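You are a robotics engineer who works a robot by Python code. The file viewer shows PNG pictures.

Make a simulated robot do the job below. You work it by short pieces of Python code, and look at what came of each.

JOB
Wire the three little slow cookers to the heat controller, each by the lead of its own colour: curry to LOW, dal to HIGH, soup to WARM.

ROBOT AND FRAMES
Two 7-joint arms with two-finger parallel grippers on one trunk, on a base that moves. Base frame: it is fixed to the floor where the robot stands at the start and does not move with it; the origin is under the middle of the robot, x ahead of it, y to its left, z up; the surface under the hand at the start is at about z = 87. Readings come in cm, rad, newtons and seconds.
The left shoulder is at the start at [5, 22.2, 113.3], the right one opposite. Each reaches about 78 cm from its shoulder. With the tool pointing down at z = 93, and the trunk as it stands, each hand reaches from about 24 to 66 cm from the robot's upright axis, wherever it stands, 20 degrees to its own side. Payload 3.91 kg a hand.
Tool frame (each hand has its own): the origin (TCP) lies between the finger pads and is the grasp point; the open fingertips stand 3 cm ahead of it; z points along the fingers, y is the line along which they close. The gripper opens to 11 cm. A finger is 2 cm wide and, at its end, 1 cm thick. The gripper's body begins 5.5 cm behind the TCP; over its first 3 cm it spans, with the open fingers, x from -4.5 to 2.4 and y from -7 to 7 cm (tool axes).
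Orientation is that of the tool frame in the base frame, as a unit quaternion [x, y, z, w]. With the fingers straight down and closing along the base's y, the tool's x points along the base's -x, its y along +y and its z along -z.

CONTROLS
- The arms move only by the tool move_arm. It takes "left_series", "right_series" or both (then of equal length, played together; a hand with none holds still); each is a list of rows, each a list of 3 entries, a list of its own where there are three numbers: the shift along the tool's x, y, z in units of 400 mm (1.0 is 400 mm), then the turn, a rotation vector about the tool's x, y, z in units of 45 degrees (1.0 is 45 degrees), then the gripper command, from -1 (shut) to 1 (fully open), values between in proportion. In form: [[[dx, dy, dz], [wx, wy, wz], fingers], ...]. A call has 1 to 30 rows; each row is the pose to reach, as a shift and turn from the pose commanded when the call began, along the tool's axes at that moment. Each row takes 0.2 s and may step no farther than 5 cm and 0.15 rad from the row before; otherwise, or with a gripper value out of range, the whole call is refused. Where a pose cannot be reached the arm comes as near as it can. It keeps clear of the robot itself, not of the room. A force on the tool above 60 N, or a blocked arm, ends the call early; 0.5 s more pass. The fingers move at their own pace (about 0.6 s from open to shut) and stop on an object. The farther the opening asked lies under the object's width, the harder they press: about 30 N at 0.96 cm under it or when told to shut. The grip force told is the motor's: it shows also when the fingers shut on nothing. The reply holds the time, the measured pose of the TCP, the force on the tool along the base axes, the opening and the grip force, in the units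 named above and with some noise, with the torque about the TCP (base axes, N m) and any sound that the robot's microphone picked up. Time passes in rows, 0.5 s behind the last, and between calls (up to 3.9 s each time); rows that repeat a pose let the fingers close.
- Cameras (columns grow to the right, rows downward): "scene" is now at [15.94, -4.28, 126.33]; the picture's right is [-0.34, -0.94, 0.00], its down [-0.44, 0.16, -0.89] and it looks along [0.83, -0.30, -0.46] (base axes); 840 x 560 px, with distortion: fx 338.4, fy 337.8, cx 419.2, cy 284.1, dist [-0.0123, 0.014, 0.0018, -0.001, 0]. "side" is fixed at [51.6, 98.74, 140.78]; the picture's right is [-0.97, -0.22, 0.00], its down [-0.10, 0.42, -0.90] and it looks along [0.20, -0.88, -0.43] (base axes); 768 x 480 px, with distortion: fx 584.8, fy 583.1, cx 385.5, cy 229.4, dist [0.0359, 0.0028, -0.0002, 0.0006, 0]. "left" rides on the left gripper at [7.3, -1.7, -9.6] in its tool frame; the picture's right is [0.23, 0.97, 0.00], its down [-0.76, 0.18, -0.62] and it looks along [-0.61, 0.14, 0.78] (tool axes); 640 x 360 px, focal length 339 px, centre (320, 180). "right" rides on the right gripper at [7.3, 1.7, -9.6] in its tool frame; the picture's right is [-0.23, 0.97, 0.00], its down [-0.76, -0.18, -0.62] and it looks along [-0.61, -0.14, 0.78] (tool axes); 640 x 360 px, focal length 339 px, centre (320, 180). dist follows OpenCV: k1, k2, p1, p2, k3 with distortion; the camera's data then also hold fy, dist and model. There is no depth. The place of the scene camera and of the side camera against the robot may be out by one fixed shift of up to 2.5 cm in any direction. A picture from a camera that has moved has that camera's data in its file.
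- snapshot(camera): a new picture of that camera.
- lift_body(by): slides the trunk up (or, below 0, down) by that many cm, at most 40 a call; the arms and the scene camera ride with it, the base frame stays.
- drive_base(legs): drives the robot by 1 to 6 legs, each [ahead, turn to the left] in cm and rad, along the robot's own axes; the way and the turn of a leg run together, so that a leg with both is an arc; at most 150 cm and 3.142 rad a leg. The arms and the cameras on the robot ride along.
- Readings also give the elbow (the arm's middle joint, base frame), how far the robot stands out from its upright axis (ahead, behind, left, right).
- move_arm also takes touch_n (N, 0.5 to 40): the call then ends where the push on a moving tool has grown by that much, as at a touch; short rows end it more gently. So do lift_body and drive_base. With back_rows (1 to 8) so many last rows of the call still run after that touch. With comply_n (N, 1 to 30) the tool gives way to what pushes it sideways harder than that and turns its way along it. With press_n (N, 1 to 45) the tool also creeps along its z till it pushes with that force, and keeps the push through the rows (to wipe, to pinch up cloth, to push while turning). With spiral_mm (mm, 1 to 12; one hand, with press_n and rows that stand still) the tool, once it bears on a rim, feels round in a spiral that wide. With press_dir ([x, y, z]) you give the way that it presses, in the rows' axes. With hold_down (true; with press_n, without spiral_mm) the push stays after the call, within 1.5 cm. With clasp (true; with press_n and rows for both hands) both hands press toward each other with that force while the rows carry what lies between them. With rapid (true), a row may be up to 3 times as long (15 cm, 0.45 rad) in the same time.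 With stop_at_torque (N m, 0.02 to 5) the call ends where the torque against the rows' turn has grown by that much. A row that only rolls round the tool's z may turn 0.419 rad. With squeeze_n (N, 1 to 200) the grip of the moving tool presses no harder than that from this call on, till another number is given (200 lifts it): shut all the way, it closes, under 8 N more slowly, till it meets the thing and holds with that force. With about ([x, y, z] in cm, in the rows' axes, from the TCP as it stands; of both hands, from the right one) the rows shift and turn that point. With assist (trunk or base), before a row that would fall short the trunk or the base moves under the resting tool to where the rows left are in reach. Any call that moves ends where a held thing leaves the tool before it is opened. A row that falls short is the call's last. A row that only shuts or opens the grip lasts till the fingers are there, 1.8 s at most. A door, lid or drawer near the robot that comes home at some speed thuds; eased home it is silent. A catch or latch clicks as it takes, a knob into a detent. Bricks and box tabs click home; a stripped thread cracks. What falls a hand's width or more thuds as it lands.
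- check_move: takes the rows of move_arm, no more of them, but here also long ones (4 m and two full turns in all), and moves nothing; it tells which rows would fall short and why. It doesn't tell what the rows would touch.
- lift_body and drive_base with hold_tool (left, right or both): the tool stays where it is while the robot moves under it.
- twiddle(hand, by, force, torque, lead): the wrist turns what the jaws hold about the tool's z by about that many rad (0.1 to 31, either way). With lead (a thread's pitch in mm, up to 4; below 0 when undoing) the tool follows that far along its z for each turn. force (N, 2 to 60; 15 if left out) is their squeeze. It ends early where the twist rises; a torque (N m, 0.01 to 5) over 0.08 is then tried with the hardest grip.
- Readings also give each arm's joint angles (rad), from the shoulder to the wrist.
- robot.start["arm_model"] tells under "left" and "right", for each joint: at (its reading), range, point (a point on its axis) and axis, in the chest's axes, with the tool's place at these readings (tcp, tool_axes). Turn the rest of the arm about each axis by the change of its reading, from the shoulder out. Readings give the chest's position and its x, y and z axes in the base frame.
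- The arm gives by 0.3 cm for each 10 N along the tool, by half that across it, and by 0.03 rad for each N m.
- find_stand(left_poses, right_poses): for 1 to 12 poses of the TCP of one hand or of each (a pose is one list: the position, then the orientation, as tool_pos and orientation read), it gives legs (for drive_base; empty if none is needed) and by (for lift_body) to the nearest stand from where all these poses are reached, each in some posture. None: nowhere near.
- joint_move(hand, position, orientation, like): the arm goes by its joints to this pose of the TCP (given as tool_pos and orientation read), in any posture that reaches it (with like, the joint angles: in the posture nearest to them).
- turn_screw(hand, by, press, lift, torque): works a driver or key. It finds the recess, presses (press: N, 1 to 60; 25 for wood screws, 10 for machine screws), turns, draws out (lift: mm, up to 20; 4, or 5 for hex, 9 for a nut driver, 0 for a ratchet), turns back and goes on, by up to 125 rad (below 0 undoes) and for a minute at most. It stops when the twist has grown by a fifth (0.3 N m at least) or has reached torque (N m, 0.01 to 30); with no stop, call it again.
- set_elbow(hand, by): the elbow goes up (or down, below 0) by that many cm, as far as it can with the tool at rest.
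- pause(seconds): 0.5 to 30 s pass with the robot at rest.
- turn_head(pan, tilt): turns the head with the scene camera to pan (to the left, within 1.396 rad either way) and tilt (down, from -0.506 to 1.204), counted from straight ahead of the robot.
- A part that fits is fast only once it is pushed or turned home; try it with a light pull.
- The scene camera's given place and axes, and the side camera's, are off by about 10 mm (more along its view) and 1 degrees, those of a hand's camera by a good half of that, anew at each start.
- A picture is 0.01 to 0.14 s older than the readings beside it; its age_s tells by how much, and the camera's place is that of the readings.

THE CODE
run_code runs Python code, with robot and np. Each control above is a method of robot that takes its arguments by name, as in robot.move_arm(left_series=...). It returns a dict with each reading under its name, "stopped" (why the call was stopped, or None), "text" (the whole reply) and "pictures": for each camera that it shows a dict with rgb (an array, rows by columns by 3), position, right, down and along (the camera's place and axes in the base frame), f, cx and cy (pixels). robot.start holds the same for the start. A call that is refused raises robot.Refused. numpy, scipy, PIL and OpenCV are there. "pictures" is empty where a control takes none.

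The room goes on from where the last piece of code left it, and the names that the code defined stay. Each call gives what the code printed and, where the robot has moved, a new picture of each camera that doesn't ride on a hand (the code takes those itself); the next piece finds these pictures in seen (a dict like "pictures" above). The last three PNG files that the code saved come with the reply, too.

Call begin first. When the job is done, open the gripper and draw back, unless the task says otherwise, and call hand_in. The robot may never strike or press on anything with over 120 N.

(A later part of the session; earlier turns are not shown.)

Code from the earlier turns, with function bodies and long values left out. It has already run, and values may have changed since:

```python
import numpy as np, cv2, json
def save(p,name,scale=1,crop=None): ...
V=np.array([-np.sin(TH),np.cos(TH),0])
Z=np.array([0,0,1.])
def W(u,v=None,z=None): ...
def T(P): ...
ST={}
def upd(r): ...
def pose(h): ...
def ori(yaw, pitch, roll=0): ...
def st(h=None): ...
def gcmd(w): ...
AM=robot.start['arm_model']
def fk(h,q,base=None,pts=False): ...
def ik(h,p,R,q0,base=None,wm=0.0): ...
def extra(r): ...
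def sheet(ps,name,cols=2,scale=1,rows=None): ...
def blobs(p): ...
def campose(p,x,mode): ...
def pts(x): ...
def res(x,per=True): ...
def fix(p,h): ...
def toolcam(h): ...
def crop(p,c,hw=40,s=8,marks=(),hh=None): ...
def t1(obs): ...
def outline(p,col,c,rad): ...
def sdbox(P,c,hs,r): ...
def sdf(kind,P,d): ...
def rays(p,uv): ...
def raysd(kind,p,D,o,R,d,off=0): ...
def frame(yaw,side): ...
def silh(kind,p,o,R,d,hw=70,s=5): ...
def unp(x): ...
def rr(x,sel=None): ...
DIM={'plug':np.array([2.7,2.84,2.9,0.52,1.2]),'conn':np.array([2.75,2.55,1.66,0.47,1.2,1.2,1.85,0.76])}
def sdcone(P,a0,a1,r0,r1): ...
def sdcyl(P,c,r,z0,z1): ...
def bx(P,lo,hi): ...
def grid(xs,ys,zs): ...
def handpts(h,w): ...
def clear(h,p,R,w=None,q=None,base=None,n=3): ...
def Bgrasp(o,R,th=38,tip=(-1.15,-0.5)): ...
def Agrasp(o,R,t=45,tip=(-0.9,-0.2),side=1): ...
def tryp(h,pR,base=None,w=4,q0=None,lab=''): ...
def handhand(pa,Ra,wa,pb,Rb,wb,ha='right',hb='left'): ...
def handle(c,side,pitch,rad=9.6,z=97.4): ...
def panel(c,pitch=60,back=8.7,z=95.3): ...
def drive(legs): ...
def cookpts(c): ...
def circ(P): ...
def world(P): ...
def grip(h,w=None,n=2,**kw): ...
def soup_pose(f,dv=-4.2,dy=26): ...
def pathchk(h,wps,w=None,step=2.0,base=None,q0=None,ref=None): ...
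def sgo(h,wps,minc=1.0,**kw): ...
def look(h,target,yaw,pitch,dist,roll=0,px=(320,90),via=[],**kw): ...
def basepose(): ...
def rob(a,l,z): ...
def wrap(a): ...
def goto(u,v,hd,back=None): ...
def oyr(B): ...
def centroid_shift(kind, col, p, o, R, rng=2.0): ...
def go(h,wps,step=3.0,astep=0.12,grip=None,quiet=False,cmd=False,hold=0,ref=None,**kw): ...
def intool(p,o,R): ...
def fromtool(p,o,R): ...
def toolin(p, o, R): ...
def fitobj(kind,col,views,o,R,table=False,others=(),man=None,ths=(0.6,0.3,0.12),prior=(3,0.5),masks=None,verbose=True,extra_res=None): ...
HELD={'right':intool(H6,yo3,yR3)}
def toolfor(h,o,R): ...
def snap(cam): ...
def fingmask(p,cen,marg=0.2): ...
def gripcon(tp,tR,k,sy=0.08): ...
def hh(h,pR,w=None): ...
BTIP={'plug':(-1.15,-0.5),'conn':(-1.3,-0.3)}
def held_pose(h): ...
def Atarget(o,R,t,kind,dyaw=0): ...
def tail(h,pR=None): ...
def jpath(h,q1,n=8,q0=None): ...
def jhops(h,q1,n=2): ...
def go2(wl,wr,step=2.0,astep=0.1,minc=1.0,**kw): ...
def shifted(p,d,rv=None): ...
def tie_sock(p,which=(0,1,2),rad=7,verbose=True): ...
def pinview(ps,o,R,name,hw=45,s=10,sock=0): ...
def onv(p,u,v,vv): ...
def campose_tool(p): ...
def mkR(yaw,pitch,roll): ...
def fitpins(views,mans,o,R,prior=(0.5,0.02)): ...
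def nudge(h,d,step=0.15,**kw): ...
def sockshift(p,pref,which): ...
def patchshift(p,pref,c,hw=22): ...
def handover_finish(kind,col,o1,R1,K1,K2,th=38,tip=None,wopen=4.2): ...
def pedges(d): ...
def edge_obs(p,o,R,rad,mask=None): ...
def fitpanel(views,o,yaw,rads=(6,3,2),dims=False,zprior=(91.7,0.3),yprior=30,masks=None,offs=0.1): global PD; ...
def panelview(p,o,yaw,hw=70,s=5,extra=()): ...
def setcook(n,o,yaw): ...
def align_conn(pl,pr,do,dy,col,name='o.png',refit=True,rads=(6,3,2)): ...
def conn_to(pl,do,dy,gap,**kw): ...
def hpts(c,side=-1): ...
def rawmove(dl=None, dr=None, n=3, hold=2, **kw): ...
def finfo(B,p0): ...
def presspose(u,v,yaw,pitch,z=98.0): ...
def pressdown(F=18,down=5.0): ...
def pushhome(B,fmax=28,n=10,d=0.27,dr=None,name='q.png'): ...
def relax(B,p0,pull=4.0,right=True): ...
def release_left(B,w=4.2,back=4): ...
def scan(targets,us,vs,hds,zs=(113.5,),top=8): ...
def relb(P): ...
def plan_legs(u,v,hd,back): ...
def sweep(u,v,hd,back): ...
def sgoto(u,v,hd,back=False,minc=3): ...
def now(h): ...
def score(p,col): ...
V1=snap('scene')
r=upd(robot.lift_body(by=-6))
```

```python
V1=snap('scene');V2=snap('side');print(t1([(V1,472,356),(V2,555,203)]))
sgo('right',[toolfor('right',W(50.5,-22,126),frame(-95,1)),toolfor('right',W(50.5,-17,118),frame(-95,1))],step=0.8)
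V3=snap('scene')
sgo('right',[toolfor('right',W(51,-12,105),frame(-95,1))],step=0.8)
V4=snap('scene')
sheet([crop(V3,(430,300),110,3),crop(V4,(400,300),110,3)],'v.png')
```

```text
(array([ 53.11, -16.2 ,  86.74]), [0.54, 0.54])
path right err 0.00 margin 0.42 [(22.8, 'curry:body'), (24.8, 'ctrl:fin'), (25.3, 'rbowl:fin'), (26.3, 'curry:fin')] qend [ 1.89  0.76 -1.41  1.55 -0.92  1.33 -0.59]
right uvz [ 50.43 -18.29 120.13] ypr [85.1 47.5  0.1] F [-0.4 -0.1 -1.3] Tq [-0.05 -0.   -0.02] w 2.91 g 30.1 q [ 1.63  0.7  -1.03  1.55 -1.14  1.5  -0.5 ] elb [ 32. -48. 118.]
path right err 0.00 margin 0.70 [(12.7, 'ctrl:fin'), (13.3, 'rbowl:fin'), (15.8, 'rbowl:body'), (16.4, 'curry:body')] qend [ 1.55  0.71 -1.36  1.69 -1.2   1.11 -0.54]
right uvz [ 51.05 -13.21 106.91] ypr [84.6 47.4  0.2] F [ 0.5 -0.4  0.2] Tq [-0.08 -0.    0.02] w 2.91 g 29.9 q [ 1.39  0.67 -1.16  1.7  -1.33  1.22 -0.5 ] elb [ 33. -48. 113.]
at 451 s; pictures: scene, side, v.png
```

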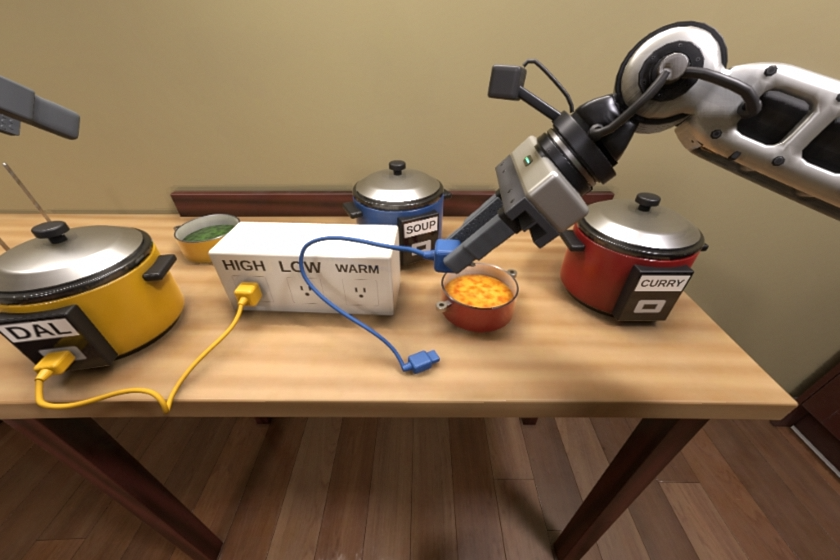

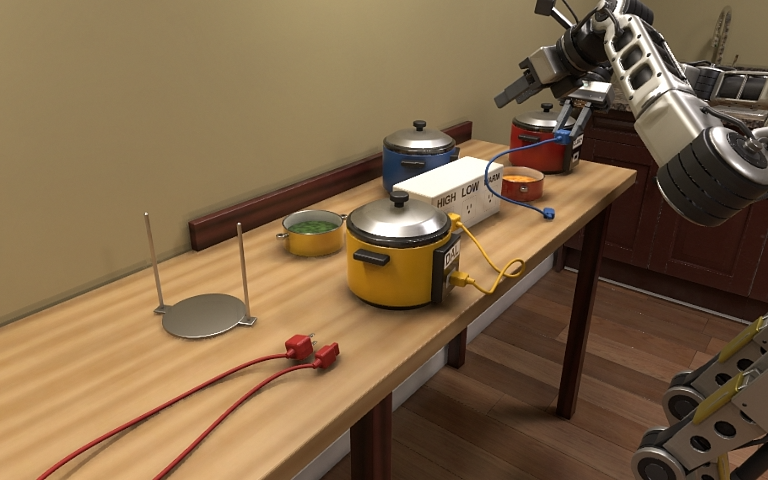

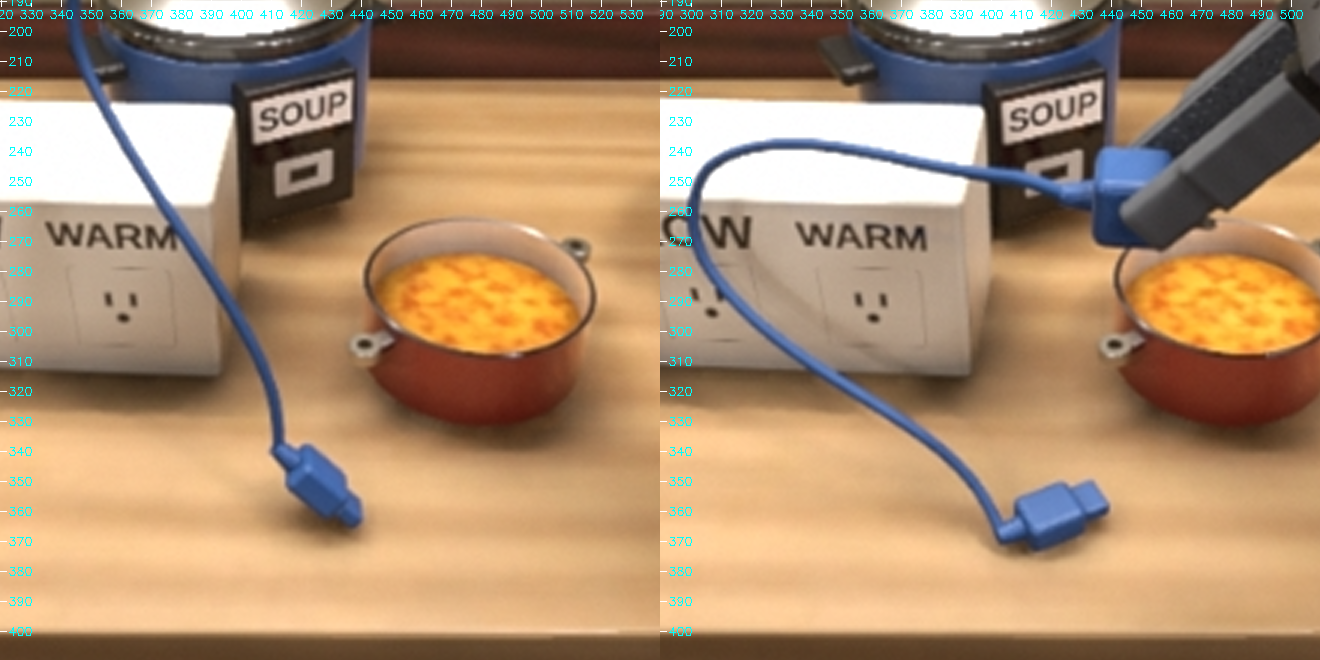

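```python
import inspect
print(st())
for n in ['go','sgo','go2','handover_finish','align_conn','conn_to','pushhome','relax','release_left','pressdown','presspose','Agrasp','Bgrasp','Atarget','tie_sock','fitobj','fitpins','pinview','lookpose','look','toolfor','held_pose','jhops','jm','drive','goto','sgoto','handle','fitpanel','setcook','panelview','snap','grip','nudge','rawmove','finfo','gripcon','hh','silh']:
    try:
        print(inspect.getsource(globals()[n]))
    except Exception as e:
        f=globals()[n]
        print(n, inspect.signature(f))
```

```text
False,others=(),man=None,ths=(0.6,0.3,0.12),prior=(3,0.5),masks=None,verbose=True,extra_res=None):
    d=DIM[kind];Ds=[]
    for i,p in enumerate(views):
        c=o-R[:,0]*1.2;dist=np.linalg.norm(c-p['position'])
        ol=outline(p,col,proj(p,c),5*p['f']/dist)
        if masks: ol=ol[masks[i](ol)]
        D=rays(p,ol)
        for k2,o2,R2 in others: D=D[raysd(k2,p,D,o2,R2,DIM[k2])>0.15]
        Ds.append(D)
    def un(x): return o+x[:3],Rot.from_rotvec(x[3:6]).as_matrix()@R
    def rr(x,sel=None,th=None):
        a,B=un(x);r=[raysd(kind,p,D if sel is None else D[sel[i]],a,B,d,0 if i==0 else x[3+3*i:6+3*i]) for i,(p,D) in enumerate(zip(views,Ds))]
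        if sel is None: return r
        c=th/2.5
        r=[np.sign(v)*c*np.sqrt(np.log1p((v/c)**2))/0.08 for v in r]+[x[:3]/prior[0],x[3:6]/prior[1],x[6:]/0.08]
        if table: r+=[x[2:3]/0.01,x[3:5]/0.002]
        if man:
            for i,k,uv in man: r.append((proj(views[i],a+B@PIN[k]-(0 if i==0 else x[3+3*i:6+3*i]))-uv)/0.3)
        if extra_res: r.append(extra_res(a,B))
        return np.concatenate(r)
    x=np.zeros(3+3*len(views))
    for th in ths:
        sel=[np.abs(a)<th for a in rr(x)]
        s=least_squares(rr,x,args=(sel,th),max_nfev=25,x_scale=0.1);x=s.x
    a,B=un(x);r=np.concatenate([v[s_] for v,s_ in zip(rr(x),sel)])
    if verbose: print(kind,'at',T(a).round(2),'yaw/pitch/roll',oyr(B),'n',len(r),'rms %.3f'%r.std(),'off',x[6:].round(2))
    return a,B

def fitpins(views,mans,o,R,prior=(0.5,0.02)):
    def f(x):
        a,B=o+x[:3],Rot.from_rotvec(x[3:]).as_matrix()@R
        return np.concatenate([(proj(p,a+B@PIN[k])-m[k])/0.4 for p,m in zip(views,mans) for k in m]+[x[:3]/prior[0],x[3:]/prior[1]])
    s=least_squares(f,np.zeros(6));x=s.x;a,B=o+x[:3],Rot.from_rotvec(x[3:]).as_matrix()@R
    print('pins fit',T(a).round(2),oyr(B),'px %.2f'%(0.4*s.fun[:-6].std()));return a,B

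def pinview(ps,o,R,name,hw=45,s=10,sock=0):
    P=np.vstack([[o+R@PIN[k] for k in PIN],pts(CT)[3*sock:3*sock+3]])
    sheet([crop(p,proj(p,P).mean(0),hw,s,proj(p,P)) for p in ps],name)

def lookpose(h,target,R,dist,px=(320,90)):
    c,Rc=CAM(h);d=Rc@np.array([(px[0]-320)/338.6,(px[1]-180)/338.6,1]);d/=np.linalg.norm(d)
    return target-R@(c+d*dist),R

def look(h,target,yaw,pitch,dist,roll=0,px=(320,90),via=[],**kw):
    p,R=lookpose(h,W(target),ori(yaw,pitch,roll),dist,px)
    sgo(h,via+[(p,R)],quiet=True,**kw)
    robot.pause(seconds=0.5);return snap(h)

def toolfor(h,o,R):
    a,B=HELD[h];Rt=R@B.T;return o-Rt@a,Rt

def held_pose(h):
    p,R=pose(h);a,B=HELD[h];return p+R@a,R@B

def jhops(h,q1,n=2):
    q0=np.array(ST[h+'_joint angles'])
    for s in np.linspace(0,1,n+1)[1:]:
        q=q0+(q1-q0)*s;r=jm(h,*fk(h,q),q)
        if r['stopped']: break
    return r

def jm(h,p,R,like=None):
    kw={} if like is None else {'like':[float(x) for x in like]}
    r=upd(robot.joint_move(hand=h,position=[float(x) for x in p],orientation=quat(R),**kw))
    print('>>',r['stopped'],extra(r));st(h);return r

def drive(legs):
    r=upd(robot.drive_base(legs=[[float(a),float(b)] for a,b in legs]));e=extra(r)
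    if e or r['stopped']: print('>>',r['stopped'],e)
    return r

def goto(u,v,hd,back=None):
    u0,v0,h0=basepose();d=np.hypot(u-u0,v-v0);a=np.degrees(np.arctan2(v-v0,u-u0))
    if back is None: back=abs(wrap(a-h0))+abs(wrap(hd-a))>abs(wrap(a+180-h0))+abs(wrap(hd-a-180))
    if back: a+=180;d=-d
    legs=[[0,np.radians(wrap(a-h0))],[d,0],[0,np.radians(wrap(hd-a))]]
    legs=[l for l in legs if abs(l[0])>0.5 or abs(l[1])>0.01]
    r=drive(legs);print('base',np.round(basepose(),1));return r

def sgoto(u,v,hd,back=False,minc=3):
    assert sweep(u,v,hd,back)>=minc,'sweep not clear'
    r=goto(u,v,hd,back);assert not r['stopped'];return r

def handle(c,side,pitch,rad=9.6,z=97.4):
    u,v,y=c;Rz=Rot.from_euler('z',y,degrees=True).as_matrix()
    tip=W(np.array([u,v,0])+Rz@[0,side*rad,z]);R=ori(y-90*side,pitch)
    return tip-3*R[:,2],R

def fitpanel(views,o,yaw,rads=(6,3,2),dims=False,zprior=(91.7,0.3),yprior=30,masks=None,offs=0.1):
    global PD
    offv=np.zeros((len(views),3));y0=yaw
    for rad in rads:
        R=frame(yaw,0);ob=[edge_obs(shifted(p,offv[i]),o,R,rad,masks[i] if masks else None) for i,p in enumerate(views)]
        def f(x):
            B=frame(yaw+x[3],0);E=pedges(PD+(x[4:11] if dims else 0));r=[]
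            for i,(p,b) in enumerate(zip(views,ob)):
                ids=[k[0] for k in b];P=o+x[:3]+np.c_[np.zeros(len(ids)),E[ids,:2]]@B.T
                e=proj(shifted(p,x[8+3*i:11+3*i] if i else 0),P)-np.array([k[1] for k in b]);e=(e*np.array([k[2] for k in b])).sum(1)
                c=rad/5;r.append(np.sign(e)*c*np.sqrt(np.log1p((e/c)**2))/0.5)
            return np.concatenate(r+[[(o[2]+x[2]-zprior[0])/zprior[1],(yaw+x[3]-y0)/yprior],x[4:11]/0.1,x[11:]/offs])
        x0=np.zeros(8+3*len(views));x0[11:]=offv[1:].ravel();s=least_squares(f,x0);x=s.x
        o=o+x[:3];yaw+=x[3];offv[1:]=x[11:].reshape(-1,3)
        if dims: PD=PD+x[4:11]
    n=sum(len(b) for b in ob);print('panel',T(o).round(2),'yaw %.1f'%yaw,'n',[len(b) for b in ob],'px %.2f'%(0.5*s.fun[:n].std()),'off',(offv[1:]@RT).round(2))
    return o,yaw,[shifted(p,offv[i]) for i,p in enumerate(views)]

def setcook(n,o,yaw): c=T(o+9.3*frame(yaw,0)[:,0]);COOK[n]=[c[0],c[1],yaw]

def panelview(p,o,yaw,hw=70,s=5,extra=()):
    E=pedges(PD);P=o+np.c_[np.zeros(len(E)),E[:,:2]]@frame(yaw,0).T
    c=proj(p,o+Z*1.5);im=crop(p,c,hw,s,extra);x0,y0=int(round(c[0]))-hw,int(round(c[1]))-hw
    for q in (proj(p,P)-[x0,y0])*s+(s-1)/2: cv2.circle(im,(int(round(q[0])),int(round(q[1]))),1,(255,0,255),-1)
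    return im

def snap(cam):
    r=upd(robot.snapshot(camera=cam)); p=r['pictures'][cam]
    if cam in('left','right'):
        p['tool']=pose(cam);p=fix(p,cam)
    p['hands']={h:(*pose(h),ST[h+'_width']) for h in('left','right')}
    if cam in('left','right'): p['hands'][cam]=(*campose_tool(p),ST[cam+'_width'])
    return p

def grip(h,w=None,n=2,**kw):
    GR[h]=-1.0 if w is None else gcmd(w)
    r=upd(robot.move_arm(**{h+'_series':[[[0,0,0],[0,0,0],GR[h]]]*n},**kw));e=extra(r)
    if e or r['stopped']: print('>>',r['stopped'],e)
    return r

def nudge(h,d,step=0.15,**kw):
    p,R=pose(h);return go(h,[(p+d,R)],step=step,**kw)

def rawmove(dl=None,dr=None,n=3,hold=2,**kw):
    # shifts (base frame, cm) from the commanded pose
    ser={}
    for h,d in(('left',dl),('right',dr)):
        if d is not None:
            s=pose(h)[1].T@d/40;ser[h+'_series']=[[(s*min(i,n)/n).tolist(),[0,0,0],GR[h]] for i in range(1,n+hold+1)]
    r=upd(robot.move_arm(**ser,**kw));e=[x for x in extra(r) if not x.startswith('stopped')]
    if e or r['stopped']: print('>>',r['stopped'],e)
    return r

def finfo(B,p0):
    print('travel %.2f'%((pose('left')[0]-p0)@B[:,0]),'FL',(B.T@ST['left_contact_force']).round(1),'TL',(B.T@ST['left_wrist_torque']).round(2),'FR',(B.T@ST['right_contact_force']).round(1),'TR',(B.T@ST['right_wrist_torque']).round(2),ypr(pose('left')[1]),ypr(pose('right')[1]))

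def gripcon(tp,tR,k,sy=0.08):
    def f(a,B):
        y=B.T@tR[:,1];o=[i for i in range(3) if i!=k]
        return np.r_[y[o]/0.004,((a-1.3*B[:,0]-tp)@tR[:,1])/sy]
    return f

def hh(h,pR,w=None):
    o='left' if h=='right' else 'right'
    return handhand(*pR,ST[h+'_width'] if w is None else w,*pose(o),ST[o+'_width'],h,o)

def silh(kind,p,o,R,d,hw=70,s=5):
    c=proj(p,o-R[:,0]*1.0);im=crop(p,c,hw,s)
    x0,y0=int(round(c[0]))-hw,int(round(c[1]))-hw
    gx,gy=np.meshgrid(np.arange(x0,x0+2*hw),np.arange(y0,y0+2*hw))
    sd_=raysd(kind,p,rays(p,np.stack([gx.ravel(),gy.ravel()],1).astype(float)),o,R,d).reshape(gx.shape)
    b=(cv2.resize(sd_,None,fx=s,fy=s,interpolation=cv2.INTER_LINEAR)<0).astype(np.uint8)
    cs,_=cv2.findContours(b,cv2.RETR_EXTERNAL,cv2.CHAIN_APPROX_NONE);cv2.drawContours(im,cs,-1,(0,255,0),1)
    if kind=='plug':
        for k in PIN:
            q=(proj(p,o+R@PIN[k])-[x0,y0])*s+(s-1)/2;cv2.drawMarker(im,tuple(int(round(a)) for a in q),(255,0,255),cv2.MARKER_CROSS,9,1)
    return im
at 451 s; pictures: none, as the robot has not moved
```

```python
st()
```

```text
left uvz [ 46.91  22.03 119.99] ypr [-9.7 37.9 -0. ] F [ 0.3 -0.2  0.1] Tq [-0.01 -0.02 -0.04] w 4.19 g 0.1 q [ 1.8   1.41 -1.19  2.18  1.42 -1.31 -2.5 ] elb [ 15.  43. 118.]
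right uvz [ 51.05 -13.21 106.91] ypr [84.6 47.4  0.2] F [ 0.5 -0.4  0.2] Tq [-0.08 -0.    0.02] w 2.91 g 29.9 q [ 1.39  0.67 -1.16  1.7  -1.33  1.22 -0.5 ] elb [ 33. -48. 113.]
base uv [ 3.6 -8.5] hd 0.4 chest z 115.76 out [52.9, 29.3, 57.8, 46.5] t 450.9
at 451 s; pictures: none, as the robot has not moved
```

```python
S=snap('scene');D=snap('side');L=snap('left');Rr=snap('right')
save(S,'a.png',1.5);save(D,'b.png',1.5);sheet([L,Rr],'c.png')
```

```text
at 451 s; pictures: a.png, b.png, c.png
```

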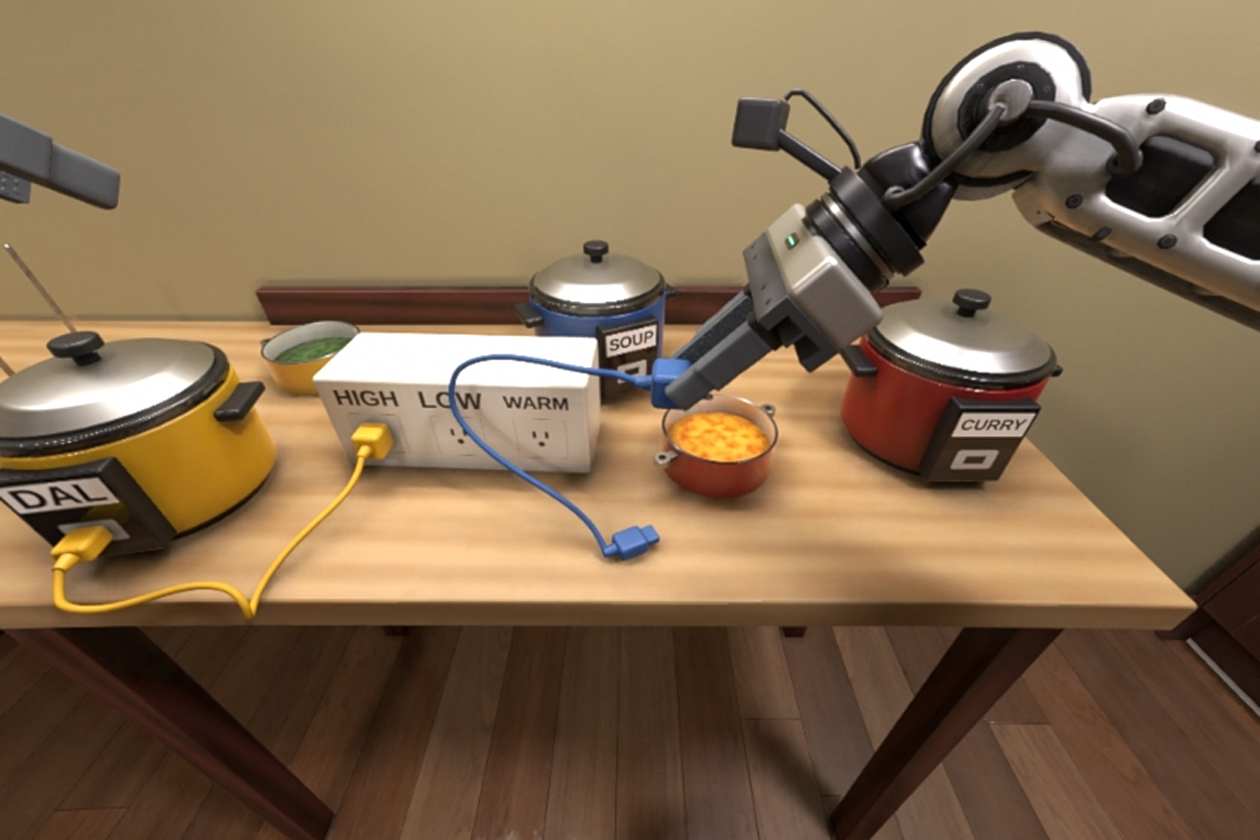

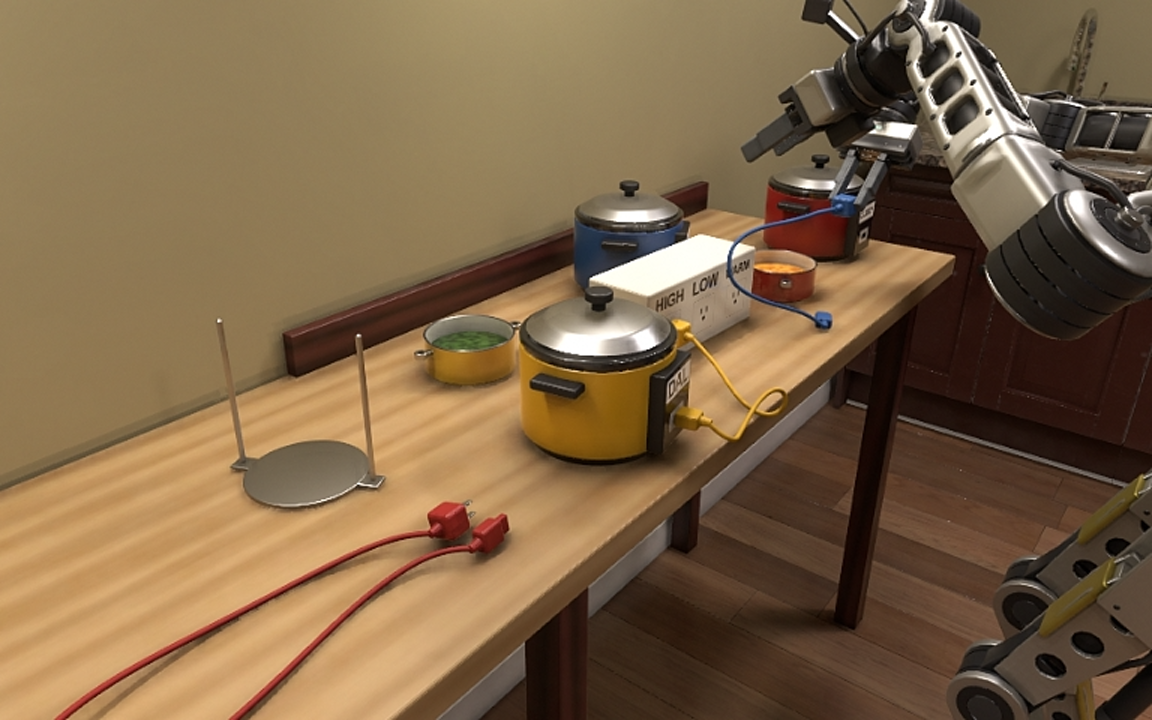

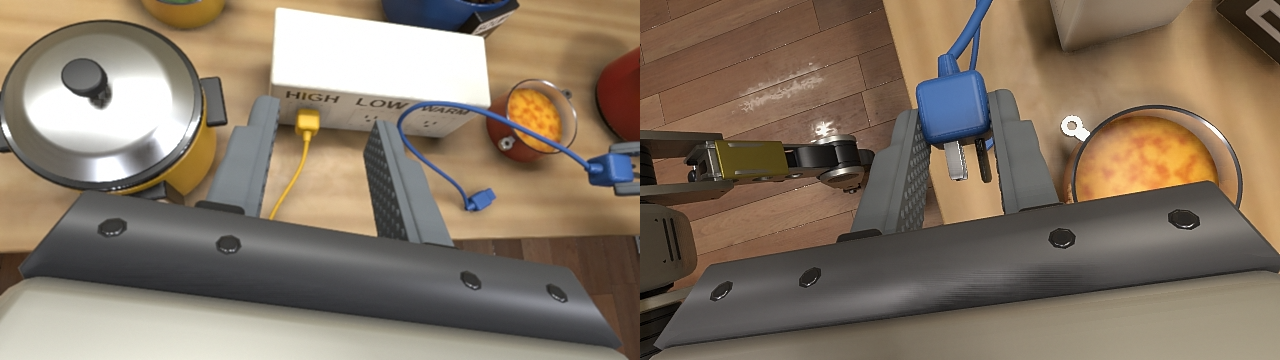

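```python
o1,R1=held_pose('right');print(T(o1),oyr(R1))
pb,Rb=Bgrasp(o1,R1,38,BTIP['plug'])
q=np.array(ST['left_joint angles'])
for pp in (pb-14*Rb[:,2]+4*Z,pb-6*Rb[:,2],pb):
    q=tryp('left',(pp,Rb),q0=q);print(hh('left',(pp,Rb)))
pathchk('left',[(pb-14*Rb[:,2]+4*Z,Rb),(pb-6*Rb[:,2],Rb)])
# cable points
for a,b in [((510,357),(430,104)),((455,400),(402,130))]:
    print(t1([(S,a[0]/1.5,a[1]/1.5),(L,*b)]))
print(t1([(S,455/1.5,400/1.5),(D,730/1.5,262/1.5)]))
```

```text
[ 51.141 -11.978 104.81 ] [-95.2   0.4  90.1]
code4:32: RuntimeWarning: invalid value encountered in arcsin
  return np.round([yaw,np.degrees(np.arctan2(-z[2],z@f)),np.degrees(np.arcsin(y[2]))],1)
 left [ 42.5   3.4 108.9] [155.1 179.8   nan] q [ 1.11  1.37 -1.38  2.38 -1.73 -0.11 -1.66] err 0.00 m 0.13 elb [ 15.  43. 113.] [(15.0, 'table:body'), (17.9, 'ctrl:fin'), (18.1, 'ctrl:body')]
(np.float64(11.97), np.float64(14.86))
 left [ 46.9  -3.3 104.9] [155.1 179.8   nan] q [ 1.38  1.02 -1.78  2.19 -1.1  -0.31 -2.32] err 0.00 m 0.32 elb [ 25.  38. 112.] [(10.8, 'table:body'), (12.4, 'ctrl:fin'), (13.4, 'ctrl:body')]
(np.float64(4.32), np.float64(9.62))
 left [ 50.1  -8.4 104.8] [155.1 179.8   nan] q [ 1.51  0.78 -1.89  2.05 -0.97 -0.42 -2.34] err 0.00 m 0.47 elb [ 31.  33. 114.] [(10.2, 'ctrl:body'), (10.7, 'table:body'), (11.3, 'ctrl:fin')]
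(np.float64(1.0), np.float64(5.95))
path left err 1.31 margin 0.02 [(10.8, 'table:body'), (12.4, 'ctrl:fin'), (13.4, 'ctrl:body'), (14.0, 'table:fin')] qend [ 1.38  1.02 -1.78  2.19 -1.1  -0.31 -2.32]
(array([ 60.84,   4.5 , 101.33]), [2.13, 2.13])
(array([57.43,  8.45, 99.79]), [0.97, 0.97])
(array([58.8 ,  8.26, 99.5 ]), [0.23, 0.23])
at 451 s; pictures: none, as the robot has not moved
```

```python
import warnings;warnings.filterwarnings('ignore')
q1,e,m=ik('left',pb-12*Rb[:,2]+4*Z,Rb,np.array([1.38,1.02,-1.78,2.19,-1.1,-0.31,-2.32]));print(q1.round(2),e,m)
jpath('left',q1)
print(AM['left']['range'])
```

```text
[ 1.28  1.29 -1.55  2.35 -1.27 -0.14 -2.11] 0.0025725019067236194 0.16133196317267995
[ 47.  22. 120.] [-9.6 38.  -0. ] [(17.8, 'dal:fin')] (np.float64(30.59), np.float64(29.42)) 
[ 51.  23. 121.] [-5.7 24.  -9.5] [(17.8, 'dal:fin')] (np.float64(30.46), np.float64(28.63)) 
[ 53.  22. 122.] [ -4.3   9.9 -19.9] [(19.2, 'dal:body')] (np.float64(29.61), np.float64(27.27)) 
[ 54.  19. 123.] [ -4.7  -2.3 -31.4] [(20.0, 'dal:body')] (np.float64(27.61), np.float64(25.07)) 
[ 53.  15. 122.] [ -6.6 -10.5 -44.4] [(19.0, 'ctrl:body')] (np.float64(23.5), np.float64(22.7)) 
[ 51.  10. 119.] [ -9.6 -13.5 -58.7] [(17.4, 'ctrl:body')] (np.float64(18.17), np.float64(18.14)) 
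[ 48.   5. 115.] [-13.3 -10.1 -74.1] [(16.6, 'ctrl:body')] (np.float64(13.8), np.float64(15.3)) 
[ 44.   2. 109.] [154.9 179.8 -89.6] [(14.8, 'table:body')] (np.float64(9.98), np.float64(13.18)) 
[[-1.15192, 2.96706], [-0.40143, 2.56563], [-2.56563, 2.56563], [0.03491, 2.51327], [-2.86234, 2.86234], [-2.00713, 2.00713], [-3.00197, 3.00197]]
at 451 s; pictures: none, as the robot has not moved
```

```python
r=jhops('left',q1,3);assert not r['stopped']
sgo('left',[(pb-6*Rb[:,2],Rb)],step=1.5,grip=gcmd(4.4))
robot.pause(seconds=0.5);K1=snap('left');K2=snap('right')
o1,R1=fromtool(K2,*HELD['right'])
ms=[fingmask(p,o1-1.3*R1[:,0]) for p in(K1,K2)]
o1,R1=fitobj('plug','blue',[K1,K2],o1,R1,prior=(0.7,0.05),masks=ms,extra_res=gripcon(*campose_tool(K2),2,0.2))
sheet([silh('plug',p,o1,R1,DIM['plug'],64,5) for p in(K1,K2)],'k.png');sheet([K1,K2],'c.png')
```

```text
>> None []
left uvz [ 54.11  21.42 122.22] ypr [ -4.3   5.5 -23.7] F [ 0.4 -0.2  0.8] Tq [ 0.04 -0.01  0.  ] w 4.19 g 0.0 q [ 2.45  1.33 -2.2   2.24  0.48 -0.83 -2.16] elb [ 15.  42. 122.]
>> None []
left uvz [ 52.    11.54 120.3 ] ypr [ -8.2 -13.5 -53.6] F [1.2 0.  0.6] Tq [ 0.01  0.07 -0.01] w 4.19 g 0.1 q [ 1.51  1.32 -1.48  2.29 -0.37 -0.53 -2.23] elb [ 17.  42. 115.]
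>> None []
left uvz [ 43.64   1.75 108.27] ypr [145.4 179.8 -89.5] F [-0.2 -0.1  0.1] Tq [ 0.02  0.03 -0.02] w 4.19 g 0.0 q [ 1.22  1.28 -1.48  2.35 -1.23 -0.12 -2.16] elb [ 18.  42. 112.]
path left err 0.00 margin 0.19 [(10.8, 'table:body'), (12.4, 'ctrl:fin'), (13.4, 'ctrl:body'), (13.8, 'table:fin')] qend [ 1.43  1.02 -1.8   2.2  -1.07 -0.32 -2.32]
left uvz [ 46.69  -3.36 104.98] ypr [-162.2  178.5  -89.6] F [-0.6  0.3  0. ] Tq [-0.01  0.02  0.01] w 4.44 g 0.0 q [ 1.34  1.03 -1.7   2.21 -0.98 -0.28 -2.44] elb [ 25.  38. 111.]
plug at [ 51.05 -11.93 105.11] yaw/pitch/roll [-95.6  -1.4  90.1] n 181 rms 0.048 off [-0.14 -0.12  0.07]
at 460 s; pictures: scene, side, k.png, c.png
```

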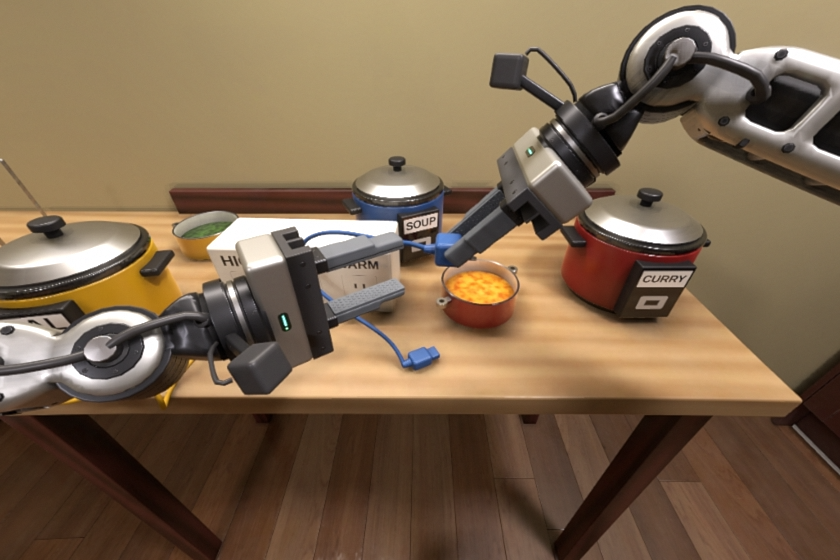

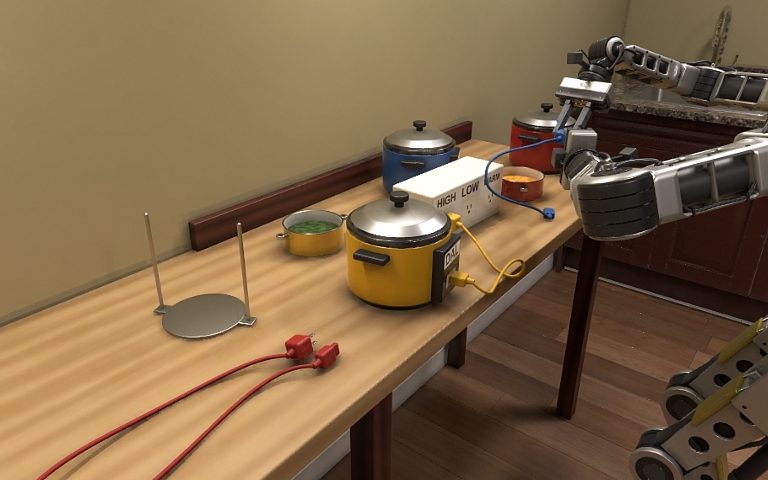

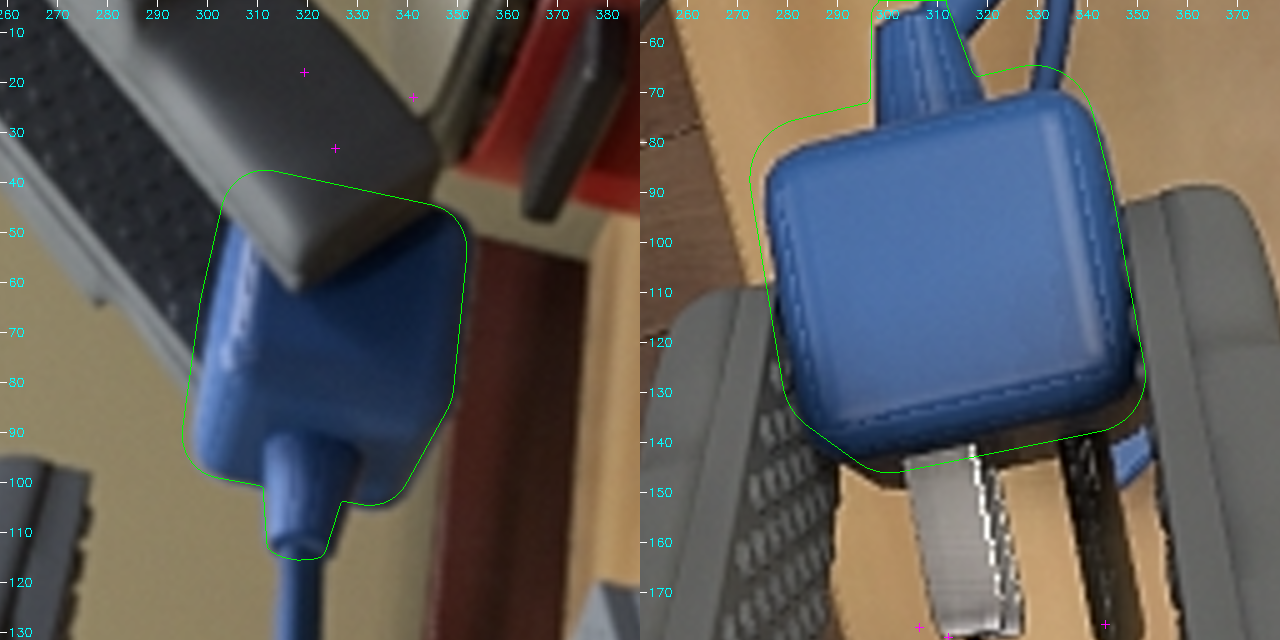

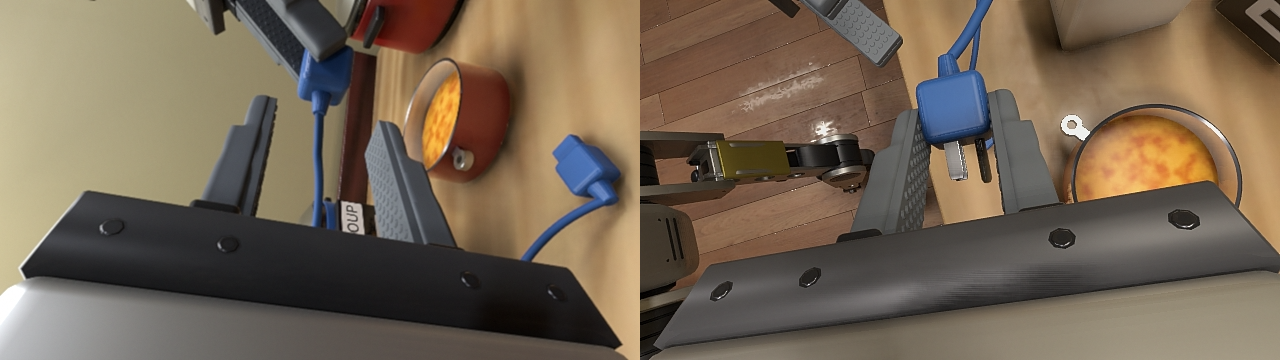

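```python
K9,K10,o3,R3=handover_finish('plug','blue',o1,R1,K1,K2)
sheet([K9,K10],'c.png')
```

```text
gap (np.float64(0.84), np.float64(6.35))
left uvz [ 48.98  -6.73 104.8 ] ypr [ -4.2  -2.2 -88.4] F [-1.1  0.3 -0.1] Tq [ 0.02 -0.01  0.03] w 4.23 g 0.1 q [ 1.33  0.88 -1.68  2.1  -0.96 -0.31 -2.43] elb [ 28.  35. 110.]
plug at [ 51.05 -11.98 105.15] yaw/pitch/roll [-95.6  -2.3  90.1] n 208 rms 0.055 off [-0.14 -0.18  0.07]
left uvz [ 50.06  -8.27 104.9 ] ypr [ -6.8  -2.6 -87.9] F [-0.3  0.1 -0.5] Tq [ 0.01  0.   -0.01] w 4.23 g 0.0 q [ 1.37  0.82 -1.7   2.06 -0.92 -0.34 -2.44] elb [ 30.  34. 110.]
left uvz [ 49.88  -8.13 104.89] ypr [  1.   -3.2 -88.1] F [ 0.8 -0.2  0.1] Tq [ 0.16  0.17 -0.02] w 2.7 g 30.0 q [ 1.37  0.82 -1.71  2.06 -0.92 -0.34 -2.45] elb [ 30.  34. 110.]
right uvz [ 51.08 -13.1  107.23] ypr [84.7 47.3  0.5] F [-0.2  0.4  3.5] Tq [ 0.09 -0.12  0.08] w 2.91 g 30.1 q [ 1.43  0.68 -1.18  1.69 -1.3   1.22 -0.5 ] elb [ 33. -48. 112.]
base uv [ 3.6 -8.5] hd 0.4 chest z 114.65 out [52.8, 29.3, 48.8, 46.6] t 464.9
right uvz [ 50.77 -16.11 110.4 ] ypr [84.6 47.6  0.6] F [ 0.1 -0.5 -1. ] Tq [-0.01 -0.03  0.  ] w 4.4 g 0.0 q [ 1.48  0.74 -1.13  1.69 -1.23  1.31 -0.52] elb [ 32. -49. 113.]
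plug at [ 51.11 -12.09 105.42] yaw/pitch/roll [-95.1  -2.   90.5] n 193 rms 0.053 off [ 0.03 -0.06  0.02]
(array([-1.333, -0.161, -0.435]), array([[ 0.609,  0.001,  0.793],
       [ 0.   , -1.   ,  0.001],
       [ 0.793, -0.001, -0.609]]))
at 469 s; pictures: scene, side, k.png, c.png
```

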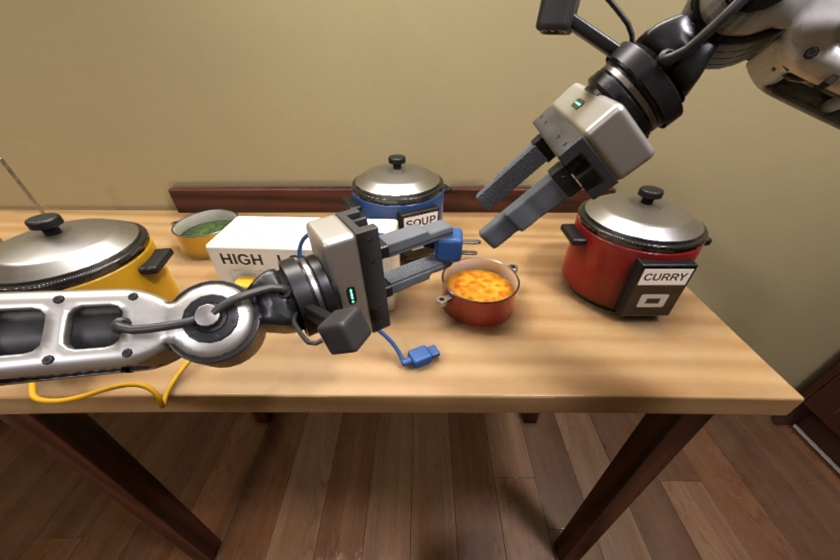

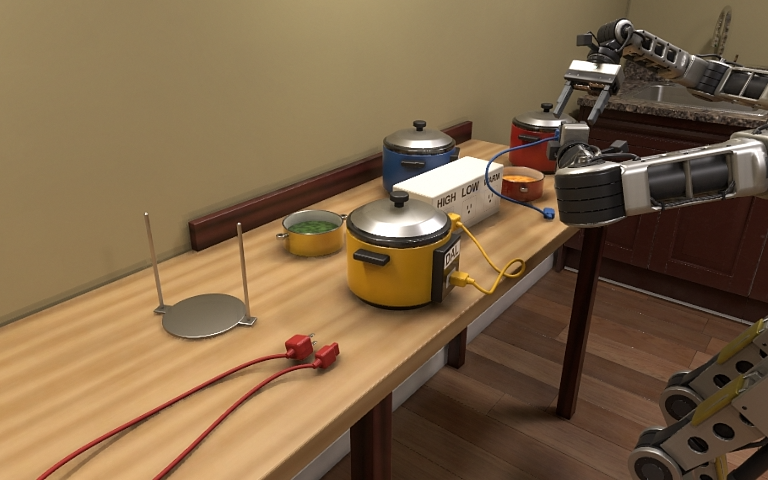

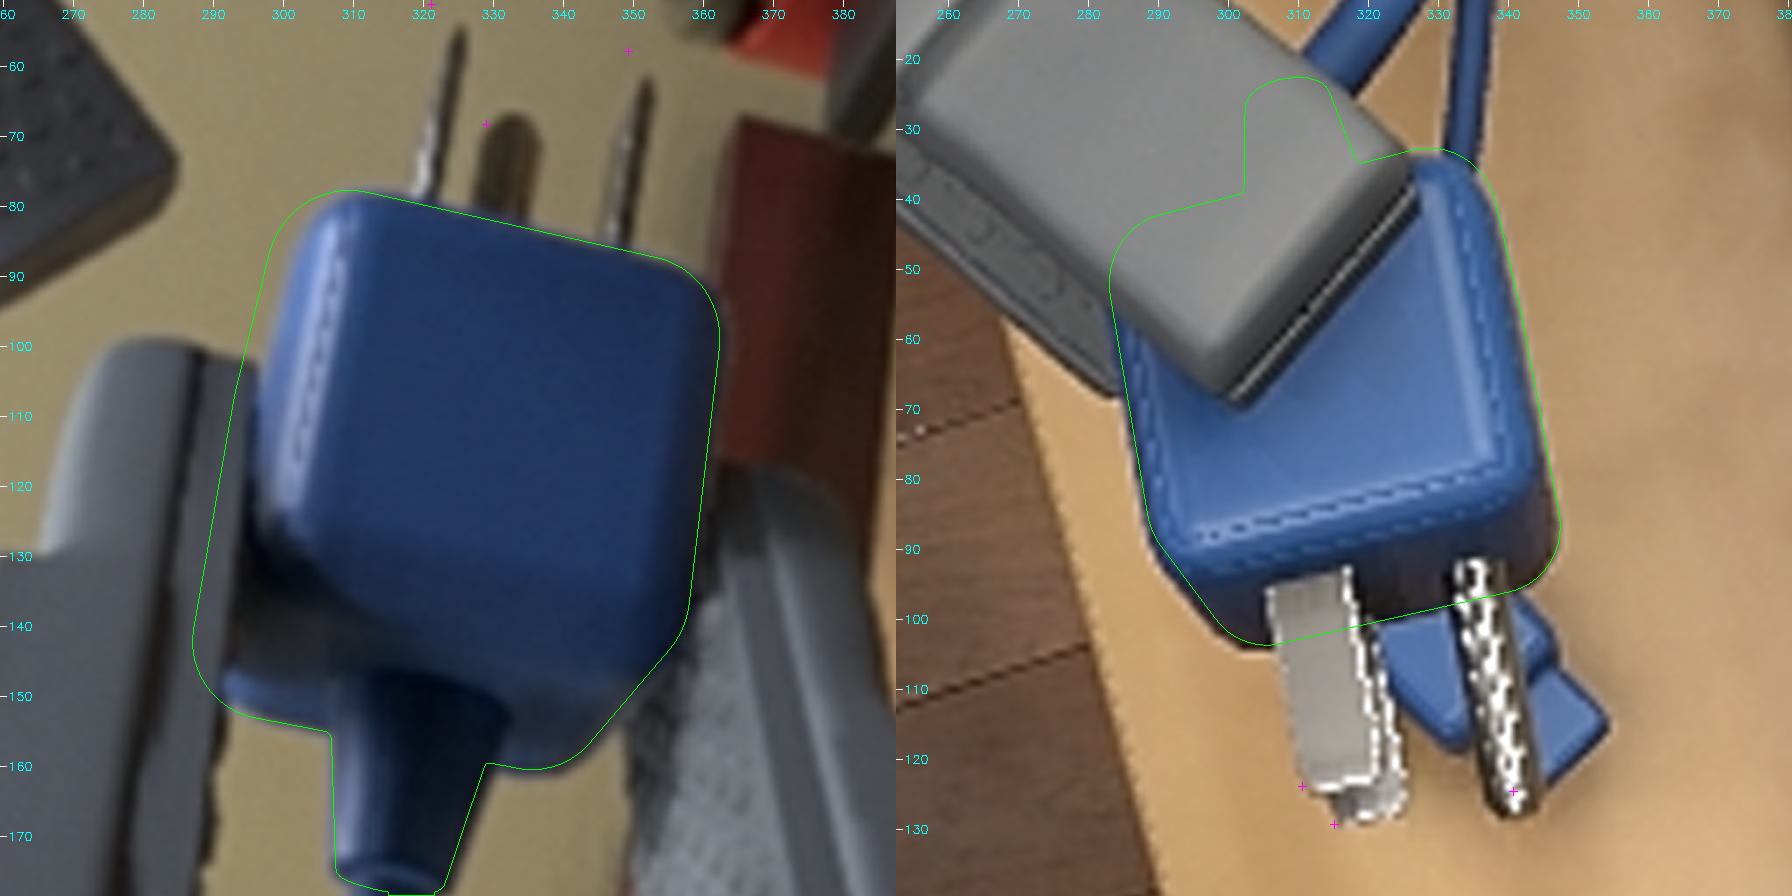

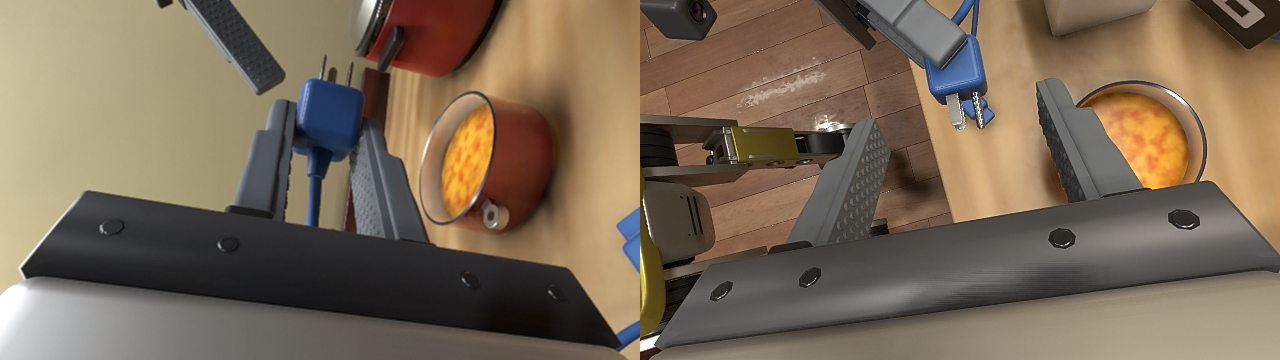

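```python
mans=[{'bl':np.array([325.3,55.]),'br':np.array([352,62.]),'g':np.array([333,68.5])},{'bl':np.array([312,123.7]),'br':np.array([318,129.]),'g':np.array([341,126.])}]
o4,R4=fitpins([K9,K10],mans,o3,R3,prior=(0.3,0.02));print(toolin(K9,o4,R4)[0])
HELD['left']=intool(K9,o4,R4)
tp=toolfor('left',W(51,0,102),frame(-5,0))
q1=tryp('left',tp,q0=np.array([1.6,0.9,-1.6,1.9,0.7,-1.1,-1.9]))
q0=np.array(ST['left_joint angles'])
for s in np.linspace(0,1,7):
    p,R=fk('left',q0+(q1-q0)*s);a,B=HELD['left'];print(T(p+R@a).round(1),oyr(R@B),hh('left',(p,R)),clear('left',p,R,None,q0+(q1-q0)*s,n=1))
pathchk('left',[tp])
tp2=toolfor('left',W(61.2,1.35,91.95),frame(-1.8,0));tryp('left',tp2,q0=q1)
```

```text
pins fit [ 51.3  -12.1  105.24] [-99.1  -1.7  91.8] px 0.66
[-1.334  0.012 -0.162]
 left [ 47.4   0.4 103.8] [-4.7 41.5  1.2] q [ 1.8   0.65 -1.73  2.3   0.84 -1.44 -1.48] err 0.00 m 0.21 elb [ 33.  30. 120.] [(11.4, 'ctrl:fin'), (13.9, 'table:fin'), (17.4, 'table:body')]
[ 51.3 -12.  105.1] [-99.1  -1.7  91.8] (np.float64(3.96), np.float64(8.42)) [(10.2, 'ctrl:body')]
[ 53.5 -11.2 108.9] [-88.9 -18.5  76. ] (np.float64(3.54), np.float64(7.62)) [(11.6, 'ctrl:body')]
[ 55.6  -9.8 110.4] [-72.5 -29.1  55.5] (np.float64(3.24), np.float64(5.62)) [(12.6, 'ctrl:fin')]
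[ 56.7  -8.  109.8] [-51.8 -31.   32.6] (np.float64(4.37), np.float64(4.37)) [(11.6, 'ctrl:fin')]
[ 56.5  -5.9 107.7] [-32.7 -24.5  13.8] (np.float64(4.65), np.float64(4.65)) [(9.6, 'ctrl:fin')]
[ 54.5  -3.3 104.8] [-17.7 -12.8   3. ] (np.float64(5.47), np.float64(5.47)) [(9.3, 'ctrl:fin')]
[ 51.  -0. 102.] [-5.  0. -0.] (np.float64(7.05), np.float64(7.05)) [(11.5, 'ctrl:fin')]
path left err 0.00 margin 0.14 [(9.4, 'table:body'), (10.7, 'ctrl:fin'), (11.5, 'ctrl:body'), (13.3, 'rbowl:fin')] qend [ 1.81  0.65 -1.74  2.3   0.84 -1.44 -1.47]
 left [57.6  1.5 93.8] [-1.5 41.5  1.2] q [ 1.35  0.6  -1.58  1.88  0.52 -1.27 -1.71] err 0.00 m 0.63 elb [ 33.  29. 109.] [(0.5, 'ctrl:fin'), (3.9, 'table:fin'), (5.9, 'ctrl:body')]
at 469 s; pictures: none, as the robot has not moved
```

```python
a,B=intool(K9,o3,R3);a=a.copy();a[1]=0.0;HELD['left']=(a,B)
p,R=pose('right');sgo('right',[(p-6*R[:,2]-2*V,R)],step=2)
tp=toolfor('left',W(52,0,102),frame(-5,0));q1=tryp('left',tp,q0=q1)
ims=[]
q0=np.array(ST['left_joint angles'])
for s in (0.33,0.66,1):
    q=q0+(q1-q0)*s;p,R=fk('left',q);p=p-Z*(3 if s<1 else 0)
    sgo('left',[(p,R)],step=1.5,astep=0.09);ims.append(snap('scene')['rgb'][130:500,150:600])
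sheet(ims,'a.png',3);save(snap('left'),'c.png',1.5)
```

```text
path right err 0.00 margin 0.69 [(16.5, 'curry:body'), (16.5, 'rbowl:fin'), (17.6, 'ctrl:fin'), (19.4, 'curry:fin')] qend [ 1.78  0.9  -1.4   1.63 -0.95  1.32 -0.68]
right uvz [ 50.43 -22.09 114.8 ] ypr [84.7 47.8  0.3] F [-0.3  0.5  0.2] Tq [0.01 0.   0.01] w 6.95 g 0.1 q [ 1.54  0.84 -1.05  1.63 -1.12  1.46 -0.59] elb [ 30. -51. 115.]
 left [ 48.3   0.3 103.4] [-4.9 37.5 -0. ] q [ 1.76  0.64 -1.75  2.3   0.72 -1.46 -1.47] err 0.00 m 0.22 elb [ 33.  30. 119.] [(10.5, 'ctrl:fin'), (13.7, 'table:fin'), (16.5, 'table:body')]
path left err 0.00 margin 0.40 [(9.7, 'table:body'), (10.4, 'ctrl:fin'), (10.7, 'ctrl:body'), (13.1, 'rbowl:fin')] qend [ 1.39  0.75 -1.7   2.11 -0.5  -0.7  -2.1 ]
left uvz [ 52.71  -6.91 106.22] ypr [-37.9  -2.3 -46.2] F [0.  0.1 0.6] Tq [-0.02  0.01 -0.01] w 2.7 g 30.2 q [ 1.29  0.76 -1.6   2.11 -0.46 -0.67 -2.19] elb [ 30.  33. 108.]
path left err 0.00 margin 0.31 [(6.9, 'ctrl:fin'), (10.9, 'table:body'), (11.3, 'ctrl:body'), (13.1, 'rbowl:fin')] qend [ 1.35  0.71 -1.56  2.2   0.06 -1.09 -1.94]
left uvz [ 53.05  -4.16 104.6 ] ypr [-27.2  13.6 -13.7] F [ 0.1  0.4 -0.8] Tq [-0.01  0.    0.  ] w 2.7 g 30.0 q [ 1.29  0.7  -1.48  2.2   0.06 -1.09 -2.  ] elb [ 31.  32. 108.]
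path left err 0.00 margin 0.22 [(7.4, 'ctrl:fin'), (13.2, 'ctrl:body'), (13.6, 'table:body'), (13.7, 'table:fin')] qend [ 1.75  0.64 -1.74  2.3   0.72 -1.47 -1.48]
left uvz [ 48.31   0.36 103.3 ] ypr [-4.9 37.4  0.1] F [-0.3 -0.1 -0.4] Tq [-0.   -0.02  0.01] w 2.7 g 30.3 q [ 1.31  0.63 -1.31  2.3   0.56 -1.68 -1.76] elb [ 33.  30. 109.]
at 478 s; pictures: scene, side, a.png, c.png
```

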